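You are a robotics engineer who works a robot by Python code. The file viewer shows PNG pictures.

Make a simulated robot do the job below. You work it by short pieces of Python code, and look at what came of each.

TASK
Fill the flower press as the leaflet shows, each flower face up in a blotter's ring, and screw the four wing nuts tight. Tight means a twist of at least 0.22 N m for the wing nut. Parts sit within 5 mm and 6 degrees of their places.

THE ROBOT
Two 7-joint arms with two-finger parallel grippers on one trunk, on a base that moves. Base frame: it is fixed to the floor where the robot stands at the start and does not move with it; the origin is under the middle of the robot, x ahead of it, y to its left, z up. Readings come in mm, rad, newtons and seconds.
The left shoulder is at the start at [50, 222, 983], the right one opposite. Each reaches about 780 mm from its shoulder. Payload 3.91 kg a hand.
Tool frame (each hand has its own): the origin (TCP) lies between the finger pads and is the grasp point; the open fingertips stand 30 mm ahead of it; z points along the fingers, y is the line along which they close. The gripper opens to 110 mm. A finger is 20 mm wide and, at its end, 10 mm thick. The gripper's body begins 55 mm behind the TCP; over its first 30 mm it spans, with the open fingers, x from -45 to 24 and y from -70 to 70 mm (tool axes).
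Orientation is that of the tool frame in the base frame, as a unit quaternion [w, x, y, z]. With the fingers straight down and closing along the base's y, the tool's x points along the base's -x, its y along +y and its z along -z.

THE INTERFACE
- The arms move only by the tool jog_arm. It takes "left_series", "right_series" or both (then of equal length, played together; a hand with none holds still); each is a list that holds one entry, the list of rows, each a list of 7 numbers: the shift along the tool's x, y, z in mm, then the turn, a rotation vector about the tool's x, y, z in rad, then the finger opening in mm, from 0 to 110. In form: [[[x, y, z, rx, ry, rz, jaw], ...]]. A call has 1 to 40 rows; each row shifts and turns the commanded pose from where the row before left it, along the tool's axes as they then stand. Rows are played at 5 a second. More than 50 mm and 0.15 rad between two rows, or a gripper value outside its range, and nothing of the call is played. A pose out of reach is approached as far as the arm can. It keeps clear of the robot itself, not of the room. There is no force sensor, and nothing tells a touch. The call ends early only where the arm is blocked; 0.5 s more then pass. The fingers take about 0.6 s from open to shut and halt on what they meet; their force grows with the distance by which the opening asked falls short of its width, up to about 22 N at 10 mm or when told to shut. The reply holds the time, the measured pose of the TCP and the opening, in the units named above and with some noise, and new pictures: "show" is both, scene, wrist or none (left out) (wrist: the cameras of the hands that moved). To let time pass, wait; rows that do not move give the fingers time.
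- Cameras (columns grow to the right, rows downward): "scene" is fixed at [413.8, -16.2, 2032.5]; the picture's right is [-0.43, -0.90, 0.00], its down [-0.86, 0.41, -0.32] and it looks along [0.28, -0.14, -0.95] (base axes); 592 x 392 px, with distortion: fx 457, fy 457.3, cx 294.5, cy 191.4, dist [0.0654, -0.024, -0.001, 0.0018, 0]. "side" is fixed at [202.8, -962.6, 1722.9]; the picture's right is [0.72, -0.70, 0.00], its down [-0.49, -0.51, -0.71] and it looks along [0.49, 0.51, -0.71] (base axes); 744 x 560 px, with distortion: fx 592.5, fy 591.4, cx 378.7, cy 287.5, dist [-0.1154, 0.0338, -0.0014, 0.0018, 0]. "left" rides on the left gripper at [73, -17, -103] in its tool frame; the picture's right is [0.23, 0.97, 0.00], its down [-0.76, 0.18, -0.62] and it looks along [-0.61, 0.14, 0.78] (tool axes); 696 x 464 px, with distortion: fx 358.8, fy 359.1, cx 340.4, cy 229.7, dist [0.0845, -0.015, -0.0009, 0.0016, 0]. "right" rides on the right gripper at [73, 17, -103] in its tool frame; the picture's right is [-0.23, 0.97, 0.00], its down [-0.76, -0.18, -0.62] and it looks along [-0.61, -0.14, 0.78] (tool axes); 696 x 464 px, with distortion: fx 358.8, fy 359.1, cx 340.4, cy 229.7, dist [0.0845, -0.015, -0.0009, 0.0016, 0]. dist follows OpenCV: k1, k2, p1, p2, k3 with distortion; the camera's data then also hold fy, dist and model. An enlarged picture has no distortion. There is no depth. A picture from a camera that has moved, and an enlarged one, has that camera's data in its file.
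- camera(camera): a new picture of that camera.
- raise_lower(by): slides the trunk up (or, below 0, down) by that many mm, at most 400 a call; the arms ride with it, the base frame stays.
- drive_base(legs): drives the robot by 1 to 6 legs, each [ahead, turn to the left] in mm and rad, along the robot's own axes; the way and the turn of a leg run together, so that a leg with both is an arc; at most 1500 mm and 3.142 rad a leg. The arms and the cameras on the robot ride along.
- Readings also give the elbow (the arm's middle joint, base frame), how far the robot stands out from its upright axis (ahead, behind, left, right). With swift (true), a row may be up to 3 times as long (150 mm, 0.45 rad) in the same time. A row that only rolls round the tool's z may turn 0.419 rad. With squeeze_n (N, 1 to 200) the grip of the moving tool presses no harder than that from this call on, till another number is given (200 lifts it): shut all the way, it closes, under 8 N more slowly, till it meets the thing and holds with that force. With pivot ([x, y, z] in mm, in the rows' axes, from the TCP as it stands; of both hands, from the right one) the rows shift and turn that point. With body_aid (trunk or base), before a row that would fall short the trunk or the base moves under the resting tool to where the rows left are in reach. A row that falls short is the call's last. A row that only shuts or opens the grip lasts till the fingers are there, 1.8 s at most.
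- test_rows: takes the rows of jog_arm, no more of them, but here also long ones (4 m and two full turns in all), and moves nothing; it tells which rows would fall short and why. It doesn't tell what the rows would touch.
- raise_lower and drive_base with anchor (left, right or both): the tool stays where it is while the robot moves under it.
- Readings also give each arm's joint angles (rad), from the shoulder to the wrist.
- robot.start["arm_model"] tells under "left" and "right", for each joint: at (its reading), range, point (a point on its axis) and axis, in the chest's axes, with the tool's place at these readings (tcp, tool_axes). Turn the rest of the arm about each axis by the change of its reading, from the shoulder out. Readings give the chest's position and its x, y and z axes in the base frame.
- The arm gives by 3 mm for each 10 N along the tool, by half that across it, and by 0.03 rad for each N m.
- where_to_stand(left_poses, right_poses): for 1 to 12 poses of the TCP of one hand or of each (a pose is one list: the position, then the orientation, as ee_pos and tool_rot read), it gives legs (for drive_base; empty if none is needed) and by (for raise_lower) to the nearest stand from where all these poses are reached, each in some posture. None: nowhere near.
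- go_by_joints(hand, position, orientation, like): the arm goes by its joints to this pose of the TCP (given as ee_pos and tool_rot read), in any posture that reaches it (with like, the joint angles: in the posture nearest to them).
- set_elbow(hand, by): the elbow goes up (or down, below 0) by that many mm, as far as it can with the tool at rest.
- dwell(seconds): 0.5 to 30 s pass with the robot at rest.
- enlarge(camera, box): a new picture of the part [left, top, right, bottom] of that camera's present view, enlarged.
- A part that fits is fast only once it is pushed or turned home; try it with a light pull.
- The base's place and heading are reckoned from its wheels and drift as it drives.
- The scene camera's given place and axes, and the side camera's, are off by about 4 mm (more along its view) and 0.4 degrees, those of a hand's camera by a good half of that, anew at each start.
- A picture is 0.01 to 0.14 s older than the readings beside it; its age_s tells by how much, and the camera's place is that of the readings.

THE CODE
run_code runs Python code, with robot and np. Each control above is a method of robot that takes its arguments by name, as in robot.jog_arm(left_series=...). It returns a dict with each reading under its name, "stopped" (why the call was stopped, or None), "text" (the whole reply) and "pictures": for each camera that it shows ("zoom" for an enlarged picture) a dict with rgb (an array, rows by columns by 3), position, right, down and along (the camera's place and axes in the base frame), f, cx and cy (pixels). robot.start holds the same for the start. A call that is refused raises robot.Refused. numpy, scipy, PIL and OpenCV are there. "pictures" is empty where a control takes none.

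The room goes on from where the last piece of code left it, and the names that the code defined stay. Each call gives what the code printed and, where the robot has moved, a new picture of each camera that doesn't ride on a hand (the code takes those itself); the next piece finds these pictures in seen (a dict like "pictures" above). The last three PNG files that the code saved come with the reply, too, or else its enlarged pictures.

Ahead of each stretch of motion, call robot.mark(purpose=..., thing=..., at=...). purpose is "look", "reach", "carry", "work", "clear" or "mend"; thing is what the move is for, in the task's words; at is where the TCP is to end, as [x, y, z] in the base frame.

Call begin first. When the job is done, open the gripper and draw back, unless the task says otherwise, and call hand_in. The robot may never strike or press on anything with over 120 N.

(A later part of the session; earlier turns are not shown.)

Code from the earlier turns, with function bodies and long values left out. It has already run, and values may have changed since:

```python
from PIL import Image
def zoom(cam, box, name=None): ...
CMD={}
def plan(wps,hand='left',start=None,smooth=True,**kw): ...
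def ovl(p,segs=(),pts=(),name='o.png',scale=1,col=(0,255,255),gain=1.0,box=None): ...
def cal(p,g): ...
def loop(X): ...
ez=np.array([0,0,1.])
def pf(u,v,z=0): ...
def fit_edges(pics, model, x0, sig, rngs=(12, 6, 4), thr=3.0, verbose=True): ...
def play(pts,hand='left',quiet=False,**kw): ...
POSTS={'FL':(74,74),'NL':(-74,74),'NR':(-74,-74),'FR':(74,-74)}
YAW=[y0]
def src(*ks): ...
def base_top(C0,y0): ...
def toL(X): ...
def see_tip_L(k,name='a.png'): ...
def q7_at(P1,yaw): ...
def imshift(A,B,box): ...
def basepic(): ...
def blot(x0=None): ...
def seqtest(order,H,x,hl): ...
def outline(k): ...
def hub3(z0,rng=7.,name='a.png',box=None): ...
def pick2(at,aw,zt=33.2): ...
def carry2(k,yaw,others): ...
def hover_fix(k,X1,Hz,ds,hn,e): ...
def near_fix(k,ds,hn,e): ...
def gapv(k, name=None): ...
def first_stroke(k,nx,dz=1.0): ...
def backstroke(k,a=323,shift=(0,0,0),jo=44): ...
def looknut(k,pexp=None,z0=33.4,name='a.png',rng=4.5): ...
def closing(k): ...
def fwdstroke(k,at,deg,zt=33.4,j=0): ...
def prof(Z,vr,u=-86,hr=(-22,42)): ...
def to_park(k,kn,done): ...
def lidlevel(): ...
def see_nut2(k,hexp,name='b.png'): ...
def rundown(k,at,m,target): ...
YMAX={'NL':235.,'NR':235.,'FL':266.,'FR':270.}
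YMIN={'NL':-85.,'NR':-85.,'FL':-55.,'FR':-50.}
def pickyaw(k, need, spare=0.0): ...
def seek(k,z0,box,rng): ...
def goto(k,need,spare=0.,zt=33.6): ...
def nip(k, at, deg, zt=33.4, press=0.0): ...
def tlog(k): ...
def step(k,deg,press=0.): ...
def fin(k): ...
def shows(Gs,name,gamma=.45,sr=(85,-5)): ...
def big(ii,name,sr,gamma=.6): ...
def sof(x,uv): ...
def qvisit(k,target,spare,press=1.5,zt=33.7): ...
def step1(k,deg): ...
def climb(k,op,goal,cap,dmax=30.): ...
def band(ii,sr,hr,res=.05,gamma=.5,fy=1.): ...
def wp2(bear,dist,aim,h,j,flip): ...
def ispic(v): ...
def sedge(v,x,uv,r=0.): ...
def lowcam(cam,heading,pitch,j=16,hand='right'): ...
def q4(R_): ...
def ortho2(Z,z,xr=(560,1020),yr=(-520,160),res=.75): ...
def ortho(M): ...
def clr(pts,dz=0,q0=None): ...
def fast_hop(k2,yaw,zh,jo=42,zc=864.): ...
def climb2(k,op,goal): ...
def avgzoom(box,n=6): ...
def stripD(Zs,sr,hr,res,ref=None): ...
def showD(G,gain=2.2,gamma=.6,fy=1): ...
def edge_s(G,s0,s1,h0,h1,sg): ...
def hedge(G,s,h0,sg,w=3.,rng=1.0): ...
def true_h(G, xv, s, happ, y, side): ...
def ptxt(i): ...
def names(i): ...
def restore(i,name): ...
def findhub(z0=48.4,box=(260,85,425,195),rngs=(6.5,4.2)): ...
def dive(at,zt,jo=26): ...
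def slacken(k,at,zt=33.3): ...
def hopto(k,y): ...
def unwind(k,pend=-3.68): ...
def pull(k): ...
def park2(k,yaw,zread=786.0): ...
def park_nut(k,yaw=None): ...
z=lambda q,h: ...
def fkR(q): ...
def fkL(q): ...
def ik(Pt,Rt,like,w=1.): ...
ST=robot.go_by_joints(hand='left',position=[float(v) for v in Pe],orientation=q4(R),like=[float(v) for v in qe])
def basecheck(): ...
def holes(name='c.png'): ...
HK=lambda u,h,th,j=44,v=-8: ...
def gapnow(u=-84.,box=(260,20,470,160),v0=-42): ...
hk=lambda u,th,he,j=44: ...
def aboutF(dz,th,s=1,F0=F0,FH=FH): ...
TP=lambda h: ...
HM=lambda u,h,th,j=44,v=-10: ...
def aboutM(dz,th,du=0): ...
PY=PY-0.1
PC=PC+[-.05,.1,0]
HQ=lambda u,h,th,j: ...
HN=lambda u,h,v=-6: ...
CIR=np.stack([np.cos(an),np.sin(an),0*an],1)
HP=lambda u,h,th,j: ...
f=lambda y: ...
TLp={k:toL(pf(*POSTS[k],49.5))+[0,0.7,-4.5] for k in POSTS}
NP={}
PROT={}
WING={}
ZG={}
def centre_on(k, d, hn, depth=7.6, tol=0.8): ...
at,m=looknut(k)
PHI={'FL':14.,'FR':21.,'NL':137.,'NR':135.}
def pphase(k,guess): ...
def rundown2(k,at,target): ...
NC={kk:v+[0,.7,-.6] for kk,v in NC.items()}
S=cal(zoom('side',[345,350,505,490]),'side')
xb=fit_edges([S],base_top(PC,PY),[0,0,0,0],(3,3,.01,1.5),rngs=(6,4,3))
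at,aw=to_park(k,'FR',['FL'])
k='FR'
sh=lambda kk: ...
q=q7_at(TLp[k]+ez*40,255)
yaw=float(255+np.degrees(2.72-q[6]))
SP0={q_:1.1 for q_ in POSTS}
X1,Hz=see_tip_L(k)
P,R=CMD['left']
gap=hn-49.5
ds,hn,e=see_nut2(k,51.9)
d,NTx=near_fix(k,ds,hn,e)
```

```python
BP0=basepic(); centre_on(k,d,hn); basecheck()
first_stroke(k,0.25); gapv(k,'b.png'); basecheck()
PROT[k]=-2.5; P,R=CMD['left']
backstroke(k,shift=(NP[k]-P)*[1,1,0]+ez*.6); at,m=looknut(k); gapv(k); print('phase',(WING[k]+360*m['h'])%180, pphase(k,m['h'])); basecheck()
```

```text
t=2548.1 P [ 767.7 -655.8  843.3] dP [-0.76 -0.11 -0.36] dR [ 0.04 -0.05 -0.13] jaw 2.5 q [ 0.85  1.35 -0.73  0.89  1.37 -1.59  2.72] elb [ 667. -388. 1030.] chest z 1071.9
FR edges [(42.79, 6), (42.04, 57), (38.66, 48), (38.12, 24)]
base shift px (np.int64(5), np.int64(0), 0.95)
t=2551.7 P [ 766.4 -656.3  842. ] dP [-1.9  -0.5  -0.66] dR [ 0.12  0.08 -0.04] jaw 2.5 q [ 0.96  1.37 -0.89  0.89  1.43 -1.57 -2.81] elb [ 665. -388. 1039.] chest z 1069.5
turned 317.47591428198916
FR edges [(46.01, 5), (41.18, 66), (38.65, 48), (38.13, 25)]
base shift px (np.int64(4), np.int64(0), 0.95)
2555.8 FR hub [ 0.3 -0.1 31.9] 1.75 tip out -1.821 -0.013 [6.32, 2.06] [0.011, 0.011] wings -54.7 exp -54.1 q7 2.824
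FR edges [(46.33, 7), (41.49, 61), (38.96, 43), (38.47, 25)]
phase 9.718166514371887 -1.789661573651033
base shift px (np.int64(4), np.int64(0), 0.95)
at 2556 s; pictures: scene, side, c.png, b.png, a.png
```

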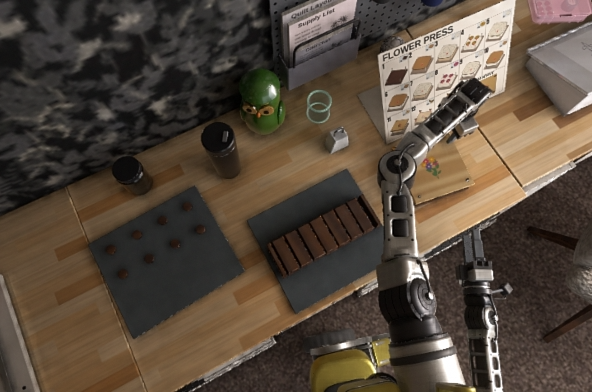

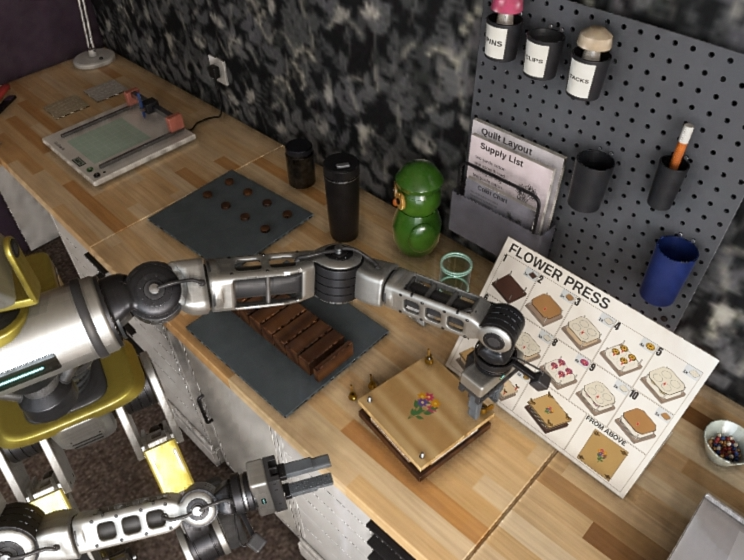

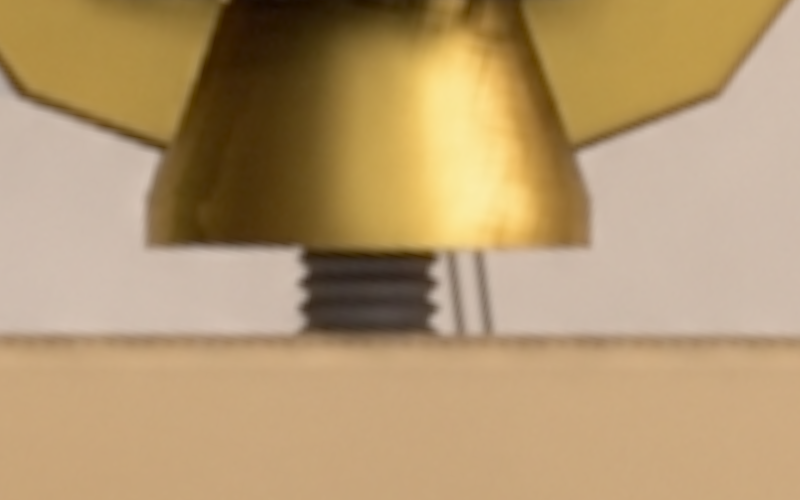

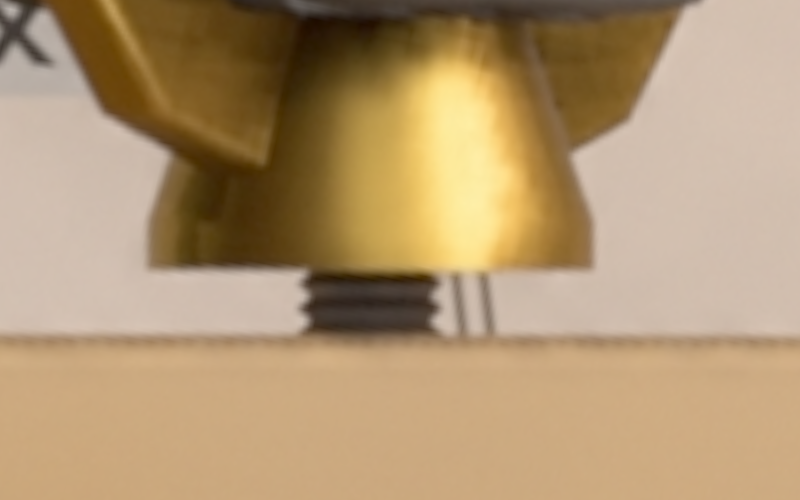

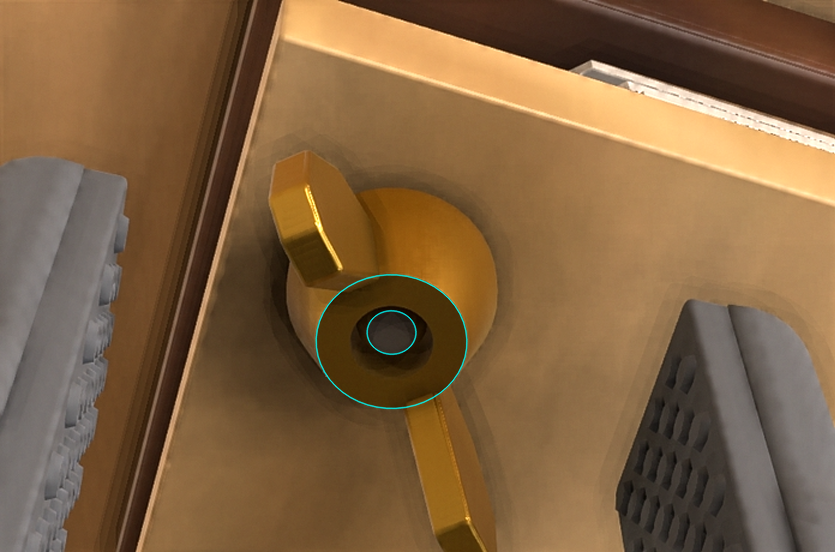

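```python
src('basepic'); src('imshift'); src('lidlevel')
S=cal(zoom('side',[345,350,505,490]),'side'); xb2=fit_edges([S],base_top(PC,PY),[0,0,0,0],(3,3,.01,1.5),rngs=(6,4,3)); print(xb,xb2)
BP1=basepic()
def arr(b): return b['rgb'] if isinstance(b,dict) else b
Image.fromarray(np.hstack([arr(BP0),arr(BP1)]).astype(np.uint8)).save('a.png')
```

```text
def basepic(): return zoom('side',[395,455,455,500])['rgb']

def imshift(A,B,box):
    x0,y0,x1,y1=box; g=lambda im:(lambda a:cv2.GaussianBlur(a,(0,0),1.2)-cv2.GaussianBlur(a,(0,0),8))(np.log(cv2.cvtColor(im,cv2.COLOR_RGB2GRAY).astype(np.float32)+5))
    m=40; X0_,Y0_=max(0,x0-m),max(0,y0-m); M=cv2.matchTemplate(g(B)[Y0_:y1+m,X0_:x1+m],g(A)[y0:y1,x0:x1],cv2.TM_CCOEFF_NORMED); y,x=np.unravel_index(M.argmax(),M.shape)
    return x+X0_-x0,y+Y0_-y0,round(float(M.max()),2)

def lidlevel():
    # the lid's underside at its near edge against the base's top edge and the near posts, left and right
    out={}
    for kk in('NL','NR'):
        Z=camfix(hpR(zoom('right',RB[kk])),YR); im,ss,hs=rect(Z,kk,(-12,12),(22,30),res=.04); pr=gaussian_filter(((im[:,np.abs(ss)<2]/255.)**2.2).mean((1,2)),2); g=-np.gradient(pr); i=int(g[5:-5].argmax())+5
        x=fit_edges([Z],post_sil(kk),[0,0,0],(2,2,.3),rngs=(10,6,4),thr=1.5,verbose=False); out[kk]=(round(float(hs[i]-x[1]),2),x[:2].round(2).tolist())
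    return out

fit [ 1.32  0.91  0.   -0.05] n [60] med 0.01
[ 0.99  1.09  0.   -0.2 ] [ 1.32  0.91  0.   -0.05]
at 2556 s; pictures: a.png
```

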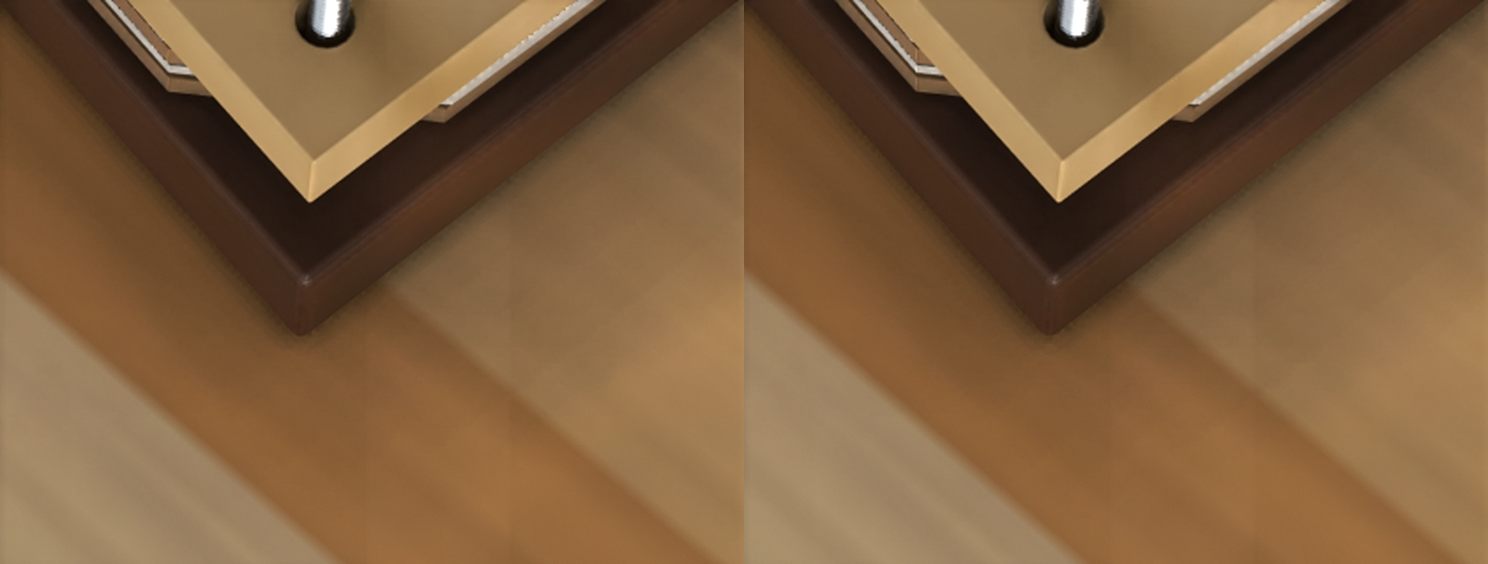

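```python
xb=xb2; PROT[k]=pphase(k,m['h']); print(PROT); BP0=basepic()
robot.mark(purpose='mend',thing='wing nut',at=[float(v) for v in CMD['left'][0]-ez*2.5])
rundown2(k,at,0.70); gapv(k,'b.png'); basecheck(); print(PROT,WING,YAW); print(lidlevel()); print(YMAX,YMIN)
```

```text
{'FL': 0.39999999999999997, 'FR': -1.789661573651033}
   2560.0 FR turned 36 + 323 tip out -0.79 opening 2.6 dP [-1.   0.1 -2.2] q7 -2.82
2564.1 FR hub [-0.2 -0.7 33. ] 1.99 tip out -0.801 -0.002 [6.27, 2.06] [0.011, 0.006] wings -54.2 exp -54.1 q7 2.819
   by phase -0.791
FR edges [(41.5, 7), (40.58, 64), (39.05, 43), (38.59, 24)]
   2568.1 FR turned 37 + 323 tip out 0.21 opening 2.6 dP [-1.2  0.8 -2.8] q7 -2.817
2570.7 FR hub [-0.2 -0.9 32.3] 2.1 tip out 0.265 0.007 [6.3, 2.08] [0.011, 0.01] wings -56.0 exp -54.1 q7 -0.304
   by phase 0.214
FR edges [(40.37, 6), (39.43, 56), (38.9, 38), (38.39, 23)]
   2573.3 FR turned 34 + 141 tip out 0.7 opening 2.4 dP [ 0.4 -0.6 -3.4] q7 -2.763
FR edges [(44.51, 8), (39.97, 8), (39.37, 23), (38.92, 21)]
base shift px (np.int64(-2), np.int64(1), 0.94)
{'FL': 0.39999999999999997, 'FR': 0.7} {'FL': 50.00000000000003, 'FR': -51.0} [-51.0]
{'NL': (26.52, [1.23, 0.28]), 'NR': (27.71, [0.82, -0.99])}
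{'NL': 235.0, 'NR': 235.0, 'FL': 266.0, 'FR': 270.0} {'NL': -85.0, 'NR': -85.0, 'FL': -55.0, 'FR': -50.0}
at 2573 s; pictures: scene, side, a.png, b.png
```

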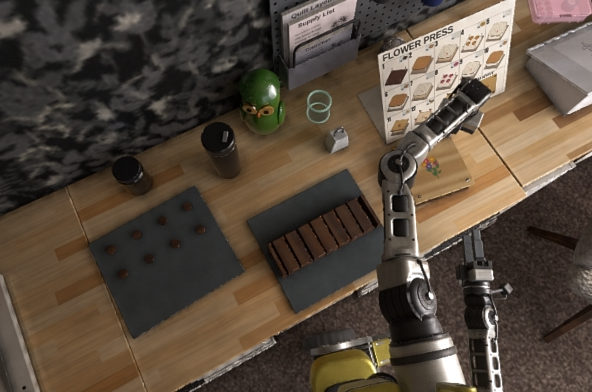

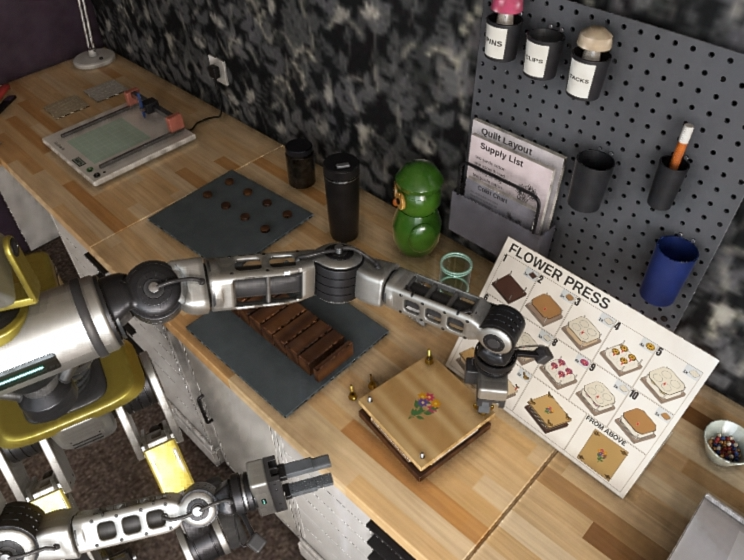

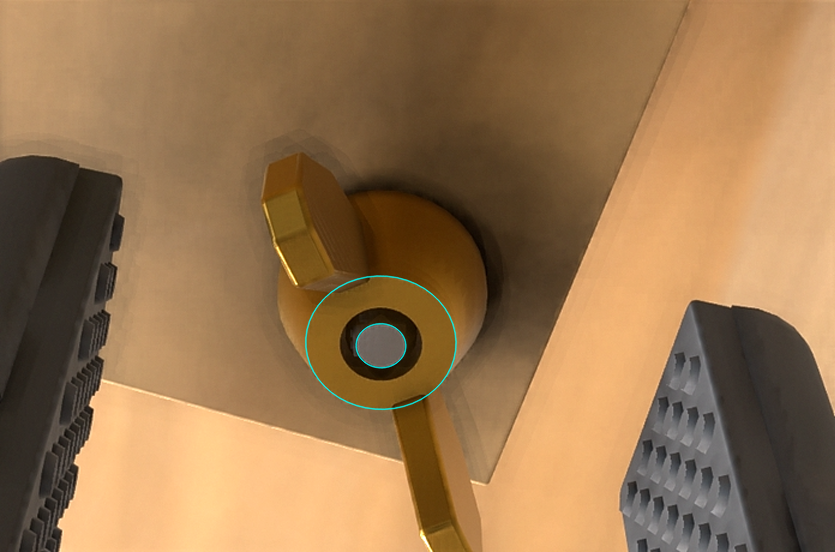

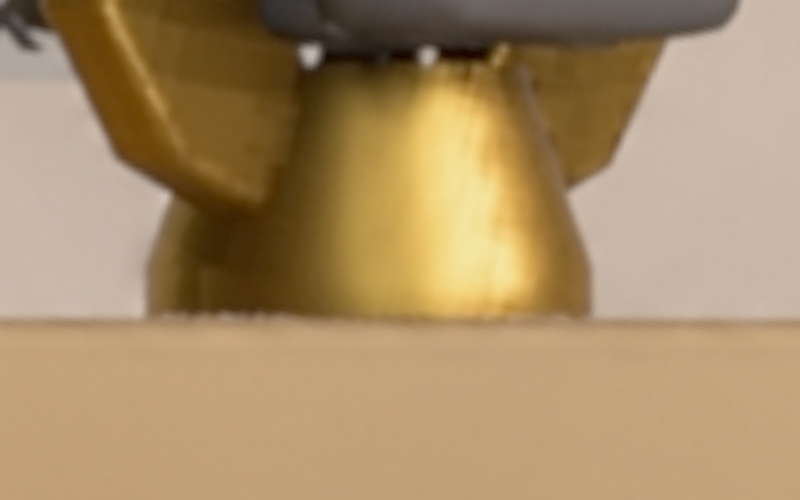

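```python
ZG[k]=CMD['left'][0][2]-1.0; print(ZG,NP); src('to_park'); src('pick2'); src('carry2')
at,aw=to_park(k,'NL',['FL','FR'])
print(at,aw)
```

```text
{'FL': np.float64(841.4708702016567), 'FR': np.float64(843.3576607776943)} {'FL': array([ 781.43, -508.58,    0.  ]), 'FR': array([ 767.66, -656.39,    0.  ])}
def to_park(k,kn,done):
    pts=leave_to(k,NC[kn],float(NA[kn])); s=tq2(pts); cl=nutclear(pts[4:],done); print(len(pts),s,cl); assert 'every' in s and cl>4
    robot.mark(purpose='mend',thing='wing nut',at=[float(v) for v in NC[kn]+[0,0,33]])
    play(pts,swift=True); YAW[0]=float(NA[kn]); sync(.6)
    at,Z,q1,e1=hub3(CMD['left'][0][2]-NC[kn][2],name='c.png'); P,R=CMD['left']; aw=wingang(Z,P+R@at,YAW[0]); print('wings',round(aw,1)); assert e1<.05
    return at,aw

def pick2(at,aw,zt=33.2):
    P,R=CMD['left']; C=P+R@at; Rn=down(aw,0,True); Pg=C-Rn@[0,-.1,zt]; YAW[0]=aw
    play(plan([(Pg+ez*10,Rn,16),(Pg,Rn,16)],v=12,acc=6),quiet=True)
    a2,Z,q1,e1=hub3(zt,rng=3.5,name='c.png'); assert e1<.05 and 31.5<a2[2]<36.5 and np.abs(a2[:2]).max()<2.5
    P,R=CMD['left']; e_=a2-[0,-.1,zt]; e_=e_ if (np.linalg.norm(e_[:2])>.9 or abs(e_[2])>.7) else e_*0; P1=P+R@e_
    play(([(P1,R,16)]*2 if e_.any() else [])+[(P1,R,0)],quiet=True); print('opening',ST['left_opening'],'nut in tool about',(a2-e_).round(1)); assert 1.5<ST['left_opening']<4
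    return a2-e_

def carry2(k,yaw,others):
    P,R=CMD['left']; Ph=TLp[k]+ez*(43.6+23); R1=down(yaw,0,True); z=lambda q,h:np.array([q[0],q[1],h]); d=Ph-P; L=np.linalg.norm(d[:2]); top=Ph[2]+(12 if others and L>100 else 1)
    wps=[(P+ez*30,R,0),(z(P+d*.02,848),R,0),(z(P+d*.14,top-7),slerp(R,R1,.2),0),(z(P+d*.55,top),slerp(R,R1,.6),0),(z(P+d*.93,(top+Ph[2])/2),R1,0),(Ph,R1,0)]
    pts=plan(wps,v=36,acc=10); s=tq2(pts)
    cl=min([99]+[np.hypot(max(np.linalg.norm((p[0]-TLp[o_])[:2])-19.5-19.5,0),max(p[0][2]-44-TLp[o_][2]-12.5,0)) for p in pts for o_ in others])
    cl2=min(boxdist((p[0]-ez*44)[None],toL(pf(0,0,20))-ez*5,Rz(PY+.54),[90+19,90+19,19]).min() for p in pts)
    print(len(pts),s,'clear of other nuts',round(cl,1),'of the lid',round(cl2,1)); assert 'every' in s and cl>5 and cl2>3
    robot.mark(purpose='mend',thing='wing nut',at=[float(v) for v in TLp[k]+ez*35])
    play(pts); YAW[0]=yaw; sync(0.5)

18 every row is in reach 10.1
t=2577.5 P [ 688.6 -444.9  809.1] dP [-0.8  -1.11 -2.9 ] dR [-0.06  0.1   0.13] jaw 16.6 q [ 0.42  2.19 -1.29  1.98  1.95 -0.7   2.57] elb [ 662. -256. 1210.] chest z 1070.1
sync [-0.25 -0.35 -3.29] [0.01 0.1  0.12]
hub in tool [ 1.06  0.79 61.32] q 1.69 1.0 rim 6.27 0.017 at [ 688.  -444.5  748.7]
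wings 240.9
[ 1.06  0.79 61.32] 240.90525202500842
at 2578 s; pictures: scene, side, c.png
```

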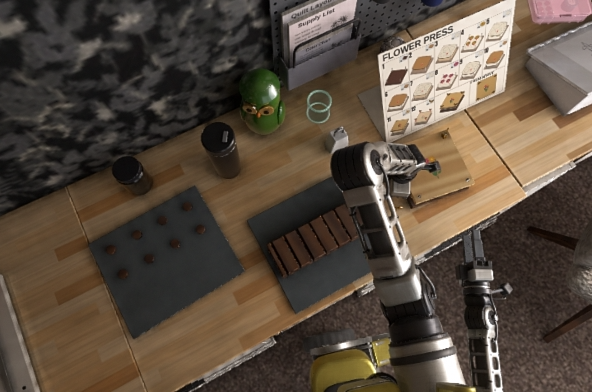

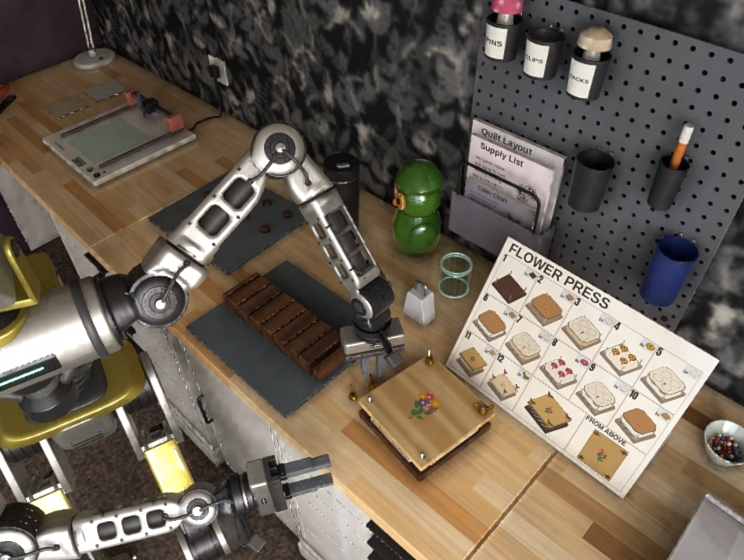

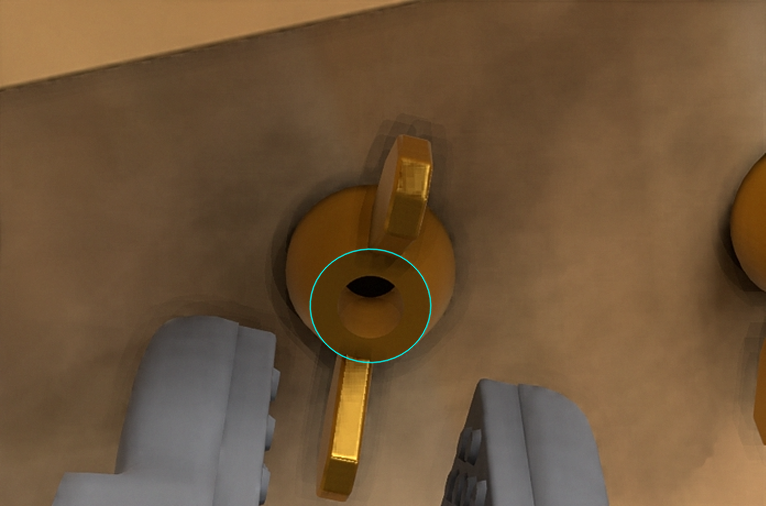

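```python
NT=pick2(at,aw); print(CMD['left'][0])
k='NR'; print('FR offset found',TLp['FR']-(toL(pf(*POSTS['FR'],49.5))+sh('FR')),'FL',TLp['FL']-(toL(pf(*POSTS['FL'],49.5))+sh('FL')))
TLp[k]=toL(pf(*POSTS[k],49.5))+sh(k)+[-.3,.3,-2.7]
q=q7_at(TLp[k]+ez*40,250); yaw=float(250+np.degrees(2.72-q[6])); print(q.round(2),yaw)
carry2(k,yaw,['FL','FR']); SP0['NR']=0.9
X1,Hz=see_tip_L(k); ds,hn,e=see_nut2(k,71.5)
ovl(Hz,loop(X1+CIR*2),name='c.png',gain=1.3,box=(240,260,380,380),scale=5)
```

```text
hub in tool [ 0.34 -1.68 33.95] q 1.75 1.0 rim 6.22 0.013 at [ 689.2 -445.6  748. ]
opening 2.5 nut in tool about [ 0.  -0.1 33.2]
[ 689.11 -445.55  781.16]
FR offset found [-0.58 -0.09 -1.69] FL [-2.17  0.04 -2.5 ]
[-0.87  1.67  0.7   1.55  1.64 -1.4   3.  ] 233.84430905069618
11 every row is in reach clear of other nuts 68.7 of the lid 18.2
t=2582.5 P [ 620.9 -641.9  871.8] dP [-0.48  0.43 -1.46] dR [ 0.1   0.05 -0.2 ] jaw 2.5 q [-0.39  1.85  0.09  1.55  1.86 -1.27  2.74] elb [ 664. -368. 1139.] chest z 1070.4
sync [-0.32  0.37 -1.54] [ 0.13  0.17 -0.16]
tip [ 621.32 -642.92  806.66] in tool [ 0.57 -0.66 65.83]
NR post [ 1.36 -0.03 -0.14] off post sideways 0.83 base above tip 21.57
at 2582 s; pictures: scene, side, a.png, b.png, c.png
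```

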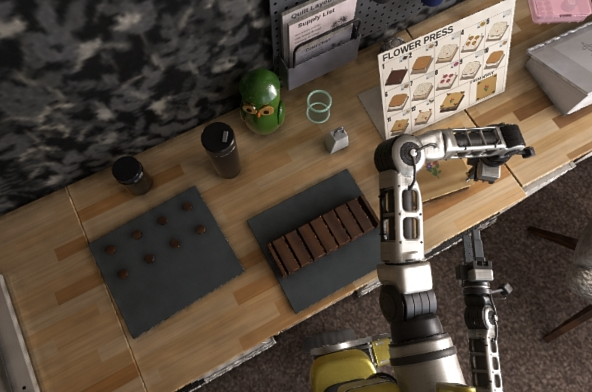

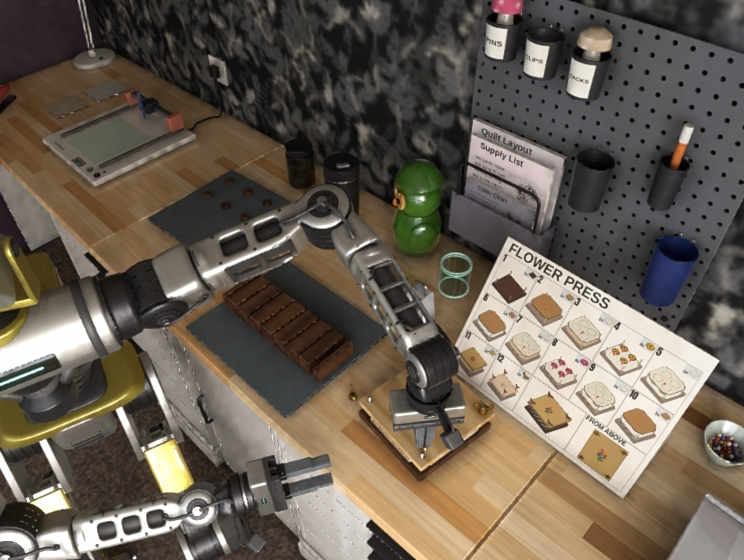

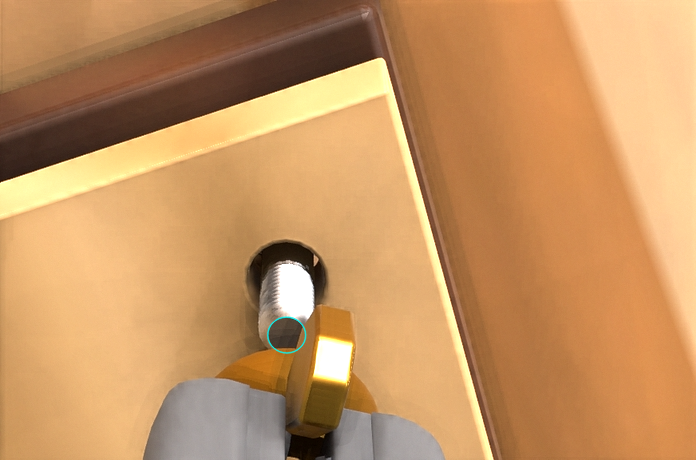

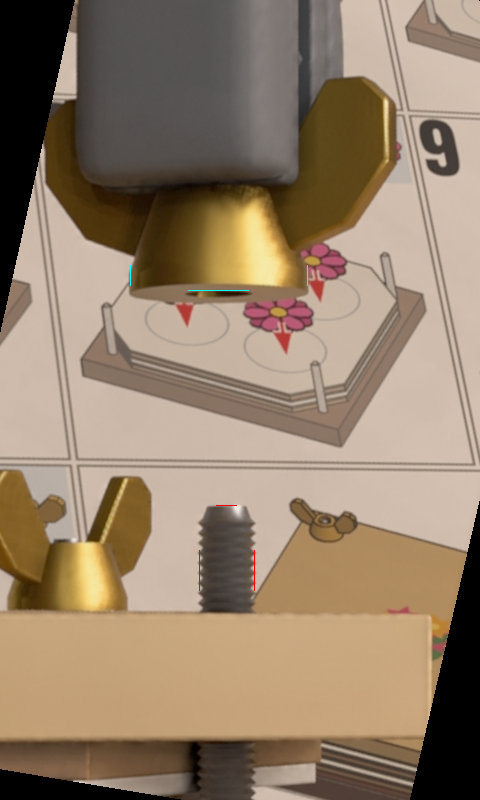

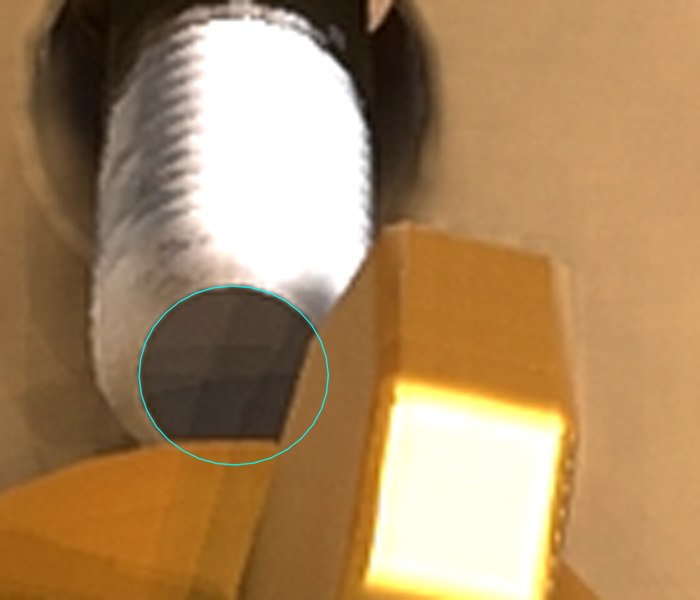

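```python
d,NTx=hover_fix(k,X1,Hz,ds,hn,e); assert np.linalg.norm(d)<4
P,R=CMD['left']; gap=hn-49.5
play(plan([(P+d*.9-ez*gap*.45,R,0),(P+d-ez*(gap-2.4),R,0)],v=9,acc=4))
ds,hn,e=see_nut2(k,51.9); d,NTx=near_fix(k,ds,hn,e)
```

```text
tip in tool [ 0.86 -0.72 65.17] move [ 0.11 -0.88  0.  ] nut x in tool 0.21 edge offset [0.82 0.62 0.  ]
t=2583.5 P [ 621.9 -642.9  853.3] dP [ 0.56  0.13 -0.01] dR [-0.01  0.07 -0.12] jaw 2.5 q [-0.46  1.85  0.11  1.54  1.86 -1.22  2.73] elb [ 664. -375. 1136.] chest z 1070.4
NR post [ 1.53 -0.05 -0.15] off post sideways 0.22 base above tip 2.68
tip in tool [ 0.56  0.72 46.28] move [-0.99  0.03  0.  ] nut x in tool -0.0
at 2584 s; pictures: scene, side, b.png, a.png
```

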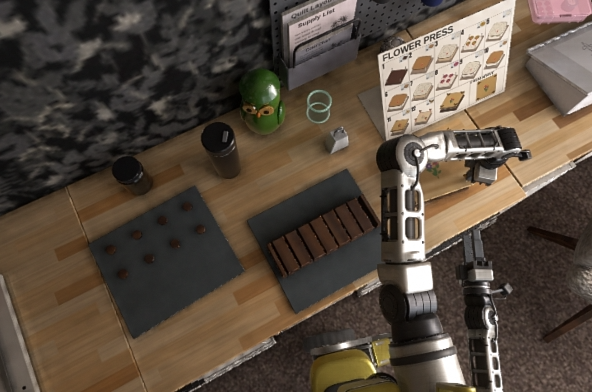

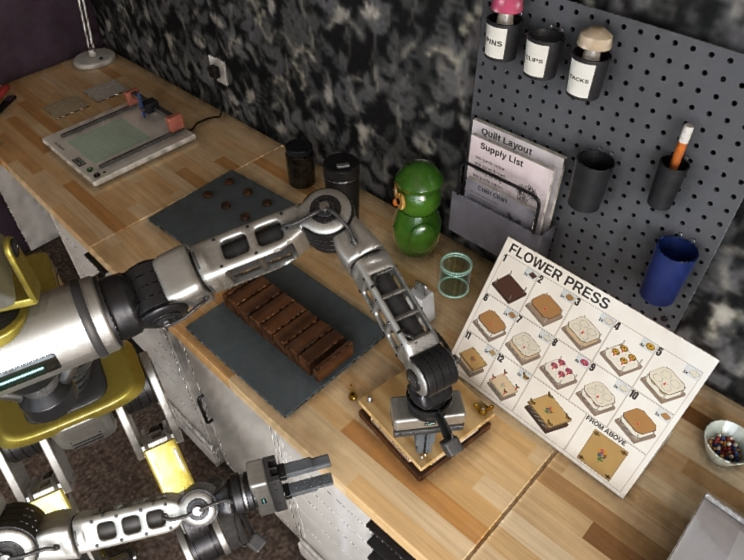

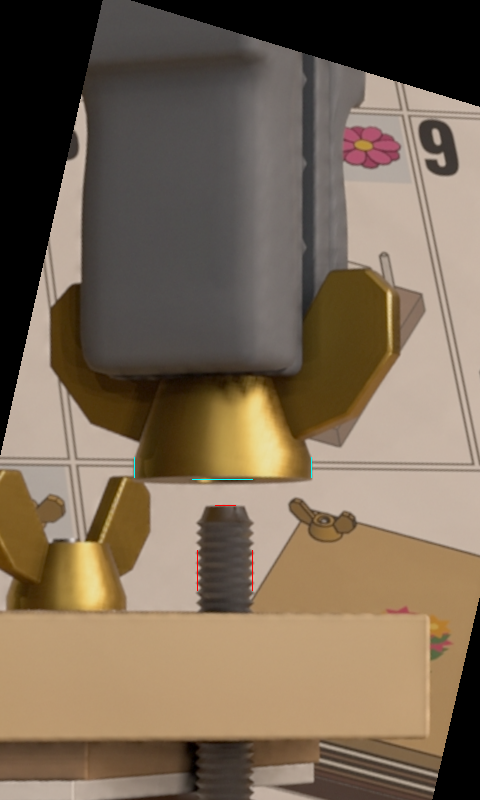

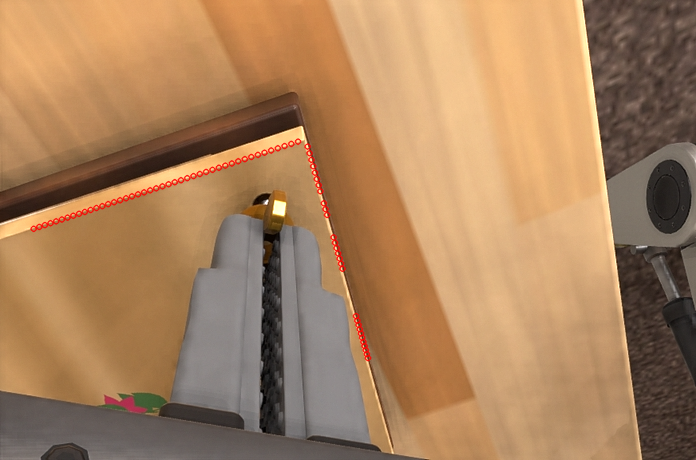

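```python
def basepic(): return zoom('side',[340,400,400,445])['rgb']
BP0=basepic(); Image.fromarray(BP0).save('d.png')
centre_on(k,d,hn); print(imshift(BP0,basepic(),(200,120,420,330)))
first_stroke(k,0.1); gapv(k,'b.png'); print(imshift(BP0,basepic(),(200,120,420,330)))
PROT[k]=-2.4; P,R=CMD['left']
backstroke(k,shift=(NP[k]-P)*[1,1,0]+ez*.6); at,m=looknut(k); gapv(k); print('phase',(WING[k]+360*m['h'])%180, pphase(k,m['h'])); print(imshift(BP0,basepic(),(200,120,420,330)))
```

```text
NR post [ 1.45 -0.02 -0.12] off post sideways -0.05 base above tip 1.96
tip in tool [ 0.02 -0.07 45.56] move [-0.01  0.05  0.  ] nut x in tool 0.06
t=2585.4 P [ 621.  -643.3  843.6] dP [ 0.51 -0.33  0.92] dR [ 0.09  0.12 -0.12] jaw 2.5 q [-0.51  1.86  0.12  1.54  1.86 -1.19  2.74] elb [ 664. -376. 1136.] chest z 1070.5
NR edges [(46.4, 8), (42.47, 62), (38.82, 36), (38.45, 39)]
(np.int64(0), np.int64(0), 0.99)
t=2589.0 P [ 619.6 -643.   842.7] dP [-0.8   0.01  1.02] dR [0.09 0.08 0.22] jaw 2.5 q [-0.62  1.75  0.35  1.54  1.74 -1.3  -2.79] elb [ 673. -369. 1108.] chest z 1070.4
turned 318.3926467541985
NR edges [(42.69, 4), (41.6, 42), (38.82, 30), (38.44, 33)]
(np.int64(0), np.int64(-1), 0.98)
2593.1 NR hub [ 0.1 -0.6 31.1] 1.57 tip out -2.421 0.016 [6.36, 2.06] [0.013, 0.012] wings -85.2 exp -84.5 q7 2.827
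NR edges [(46.0, 10), (41.65, 59), (38.84, 39), (38.47, 36)]
phase 123.26760385376815 -2.388410010704911
(np.int64(0), np.int64(-1), 0.97)
at 2593 s; pictures: scene, side, c.png, b.png, a.png
```

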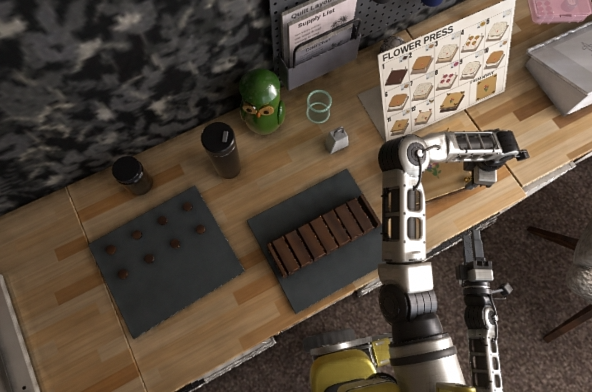

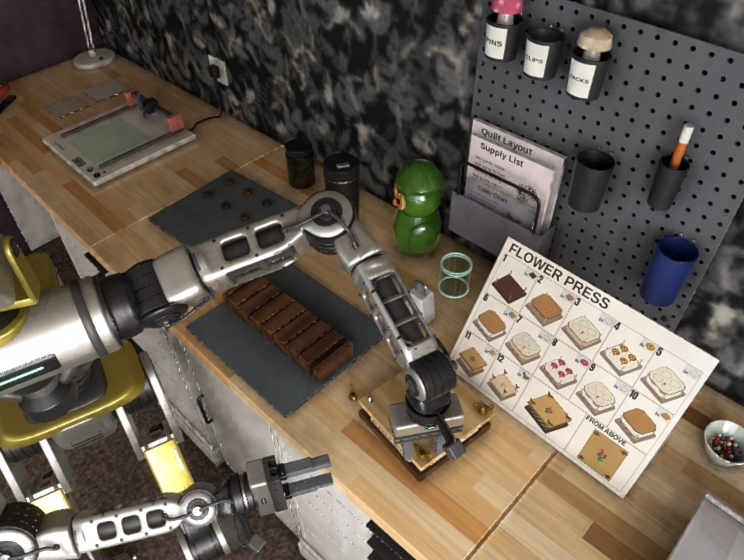

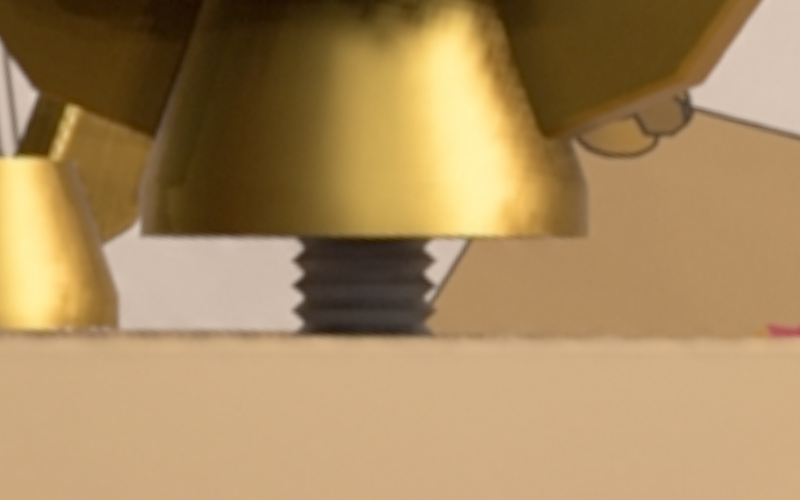

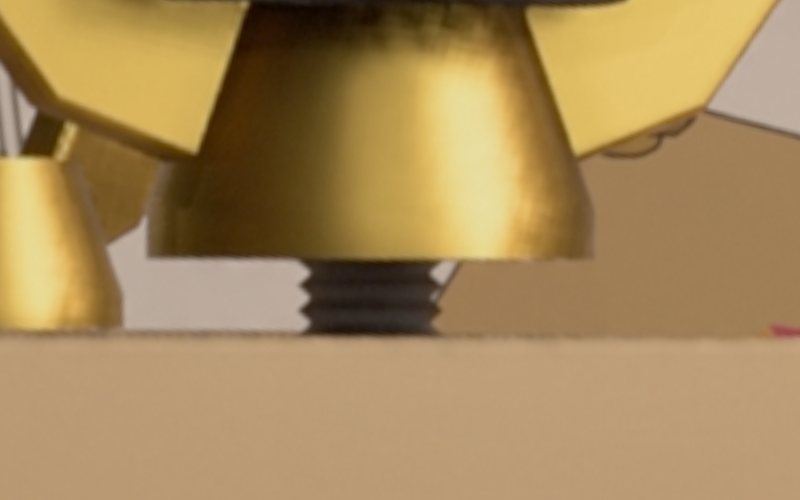

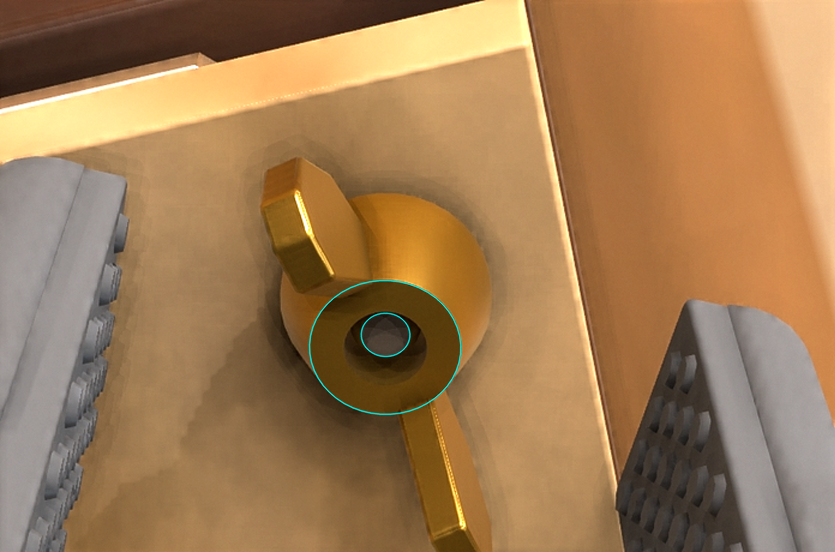

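```python
def basecheck(): s=imshift(BP0,basepic(),(200,120,420,330)); print('base shift px',s); return s
PROT[k]=pphase(k,m['h']); print(PROT)
robot.mark(purpose='mend',thing='wing nut',at=[float(v) for v in CMD['left'][0]-ez*3])
rundown2(k,at,0.615); gapv(k,'b.png'); basecheck(); print(PROT,WING,YAW); print(lidlevel())
```

```text
{'FL': 0.39999999999999997, 'FR': 0.7, 'NR': -2.388410010704911}
   2597.4 NR turned 36 + 323 tip out -1.39 opening 2.8 dP [-2.4  0.  -2.2] q7 -2.787
2601.4 NR hub [-0.2  0.3 31.9] 1.67 tip out -1.405 0.012 [6.32, 2.07] [0.011, 0.01] wings -85.1 exp -84.5 q7 2.82
   by phase -1.389
NR edges [(41.24, 8), (40.79, 46), (38.93, 31), (38.59, 27)]
   2605.5 NR turned 36 + 323 tip out -0.39 opening 2.6 dP [-0.8 -0.1 -2.6] q7 -2.793
2609.7 NR hub [ 0.9  0.1 33.6] 1.82 tip out -0.369 0.02 [6.24, 2.04] [0.012, 0.012] wings -85.1 exp -84.5 q7 2.82
   by phase -0.389
NR edges [(40.4, 9), (39.81, 59), (38.93, 37), (38.57, 33)]
   2613.7 NR turned 36 + 323 tip out 0.61 opening 2.5 dP [-0.7 -0.3 -3.7] q7 -2.787
NR edges [(42.88, 4), (40.26, 6), (39.68, 11), (38.44, 54)]
base shift px (np.int64(1), np.int64(-3), 0.79)
{'FL': 0.39999999999999997, 'FR': 0.7, 'NR': 0.6098564936208398} {'FL': 50.00000000000003, 'FR': -51.0, 'NR': -84.54833770350231} [-84.54833770350231]
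{'NL': (26.53, [0.77, -0.21]), 'NR': (26.0, [-0.63, 0.12])}
at 2614 s; pictures: scene, side, a.png, b.png
```

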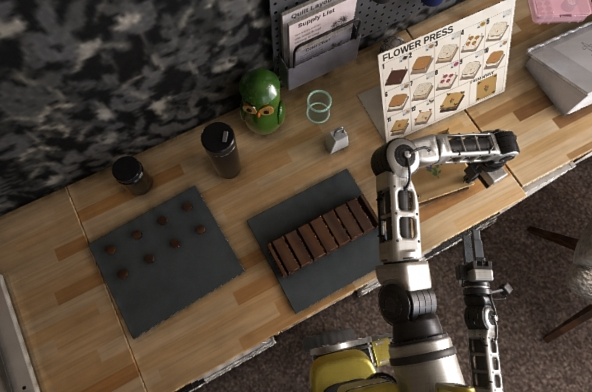

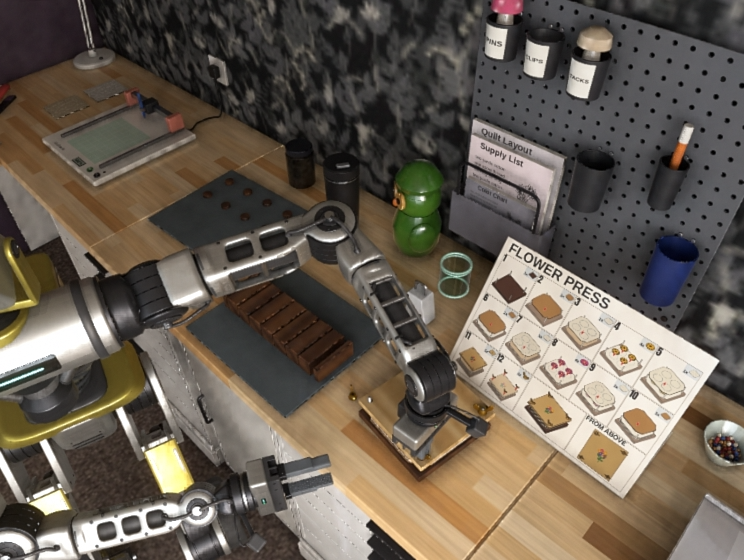

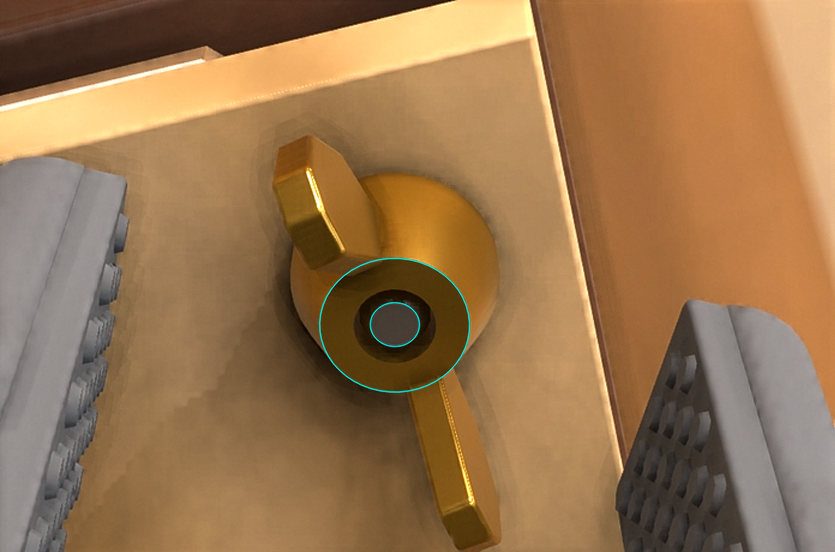

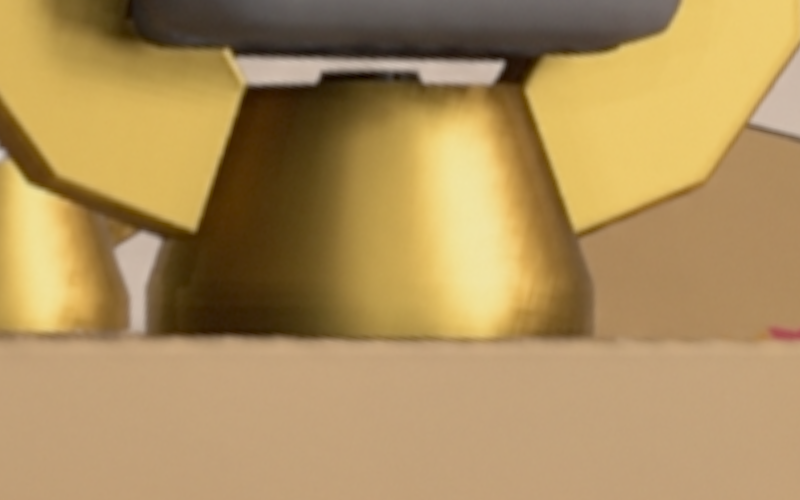

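```python
ZG[k]=CMD['left'][0][2]-1.5; print(ZG,NP)
at,aw=to_park(k,'NR',['FL','FR','NR'])
NT=pick2(at,aw); print(CMD['left'][0])
k='NL'; TLp[k]=toL(pf(*POSTS[k],49.5))+sh(k)+[-.5,.5,-2.0]
q=q7_at(TLp[k]+ez*40,225); yaw=float(225+np.degrees(2.72-q[6])); print(q.round(2),yaw)
carry2(k,yaw,['FL','FR','NR']); SP0['NL']=0.9
X1,Hz=see_tip_L(k); ds,hn,e=see_nut2(k,71.5)
ovl(Hz,loop(X1+CIR*2),name='c.png',gain=1.3,box=(240,260,380,380),scale=5)
```

```text
{'FL': np.float64(841.4708702016567), 'FR': np.float64(843.3576607776943), 'NR': np.float64(842.6360546655974)} {'FL': array([ 781.43, -508.58,    0.  ]), 'FR': array([ 767.66, -656.39,    0.  ]), 'NR': array([ 620.03, -643.69,    0.  ])}
20 every row is in reach 10.7
t=2618.5 P [ 643.9 -436.4  809.6] dP [-0.03 -0.86 -2.4 ] dR [ 0.06 -0.1  -0.07] jaw 15.8 q [-0.84  0.73  1.05  2.16  1.14 -1.86  2.65] elb [ 640. -155.  926.] chest z 1069.5
sync [-0.04 -0.07 -3.47] [ 0.06 -0.12 -0.09]
hub in tool [ 2.27  0.63 61.67] q 1.67 1.0 rim 6.25 0.011 at [ 642.3 -437.2  748.2]
wings 239.0
hub in tool [ 0.25 -0.56 31.71] q 1.68 1.0 rim 6.32 0.01 at [ 642.5 -437.6  749.7]
opening 2.7 nut in tool about [ 0.  -0.1 33.2]
[ 642.44 -437.55  782.94]
[-0.87  1.03  1.05  2.05  1.31 -1.82  2.59] 232.72431649842383
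7 every row is in reach clear of other nuts 99 of the lid 23.8
t=2622.5 P [ 634.2 -495.7  871.7] dP [-0.27 -0.97 -2.26] dR [0.1  0.05 0.15] jaw 2.7 q [-0.83  1.05  1.1   2.06  1.35 -1.91  2.73] elb [ 680. -225.  973.] chest z 1068.5
sync [ 0.46 -0.75 -1.74] [ 0.09 -0.01  0.16]
tip [ 633.8  -495.6   807.36] in tool [ 0.98  0.39 65.73]
NL post [1.21 0.04 0.05] off post sideways 0.37 base above tip 19.55
at 2623 s; pictures: scene, side, a.png, b.png, c.png
```

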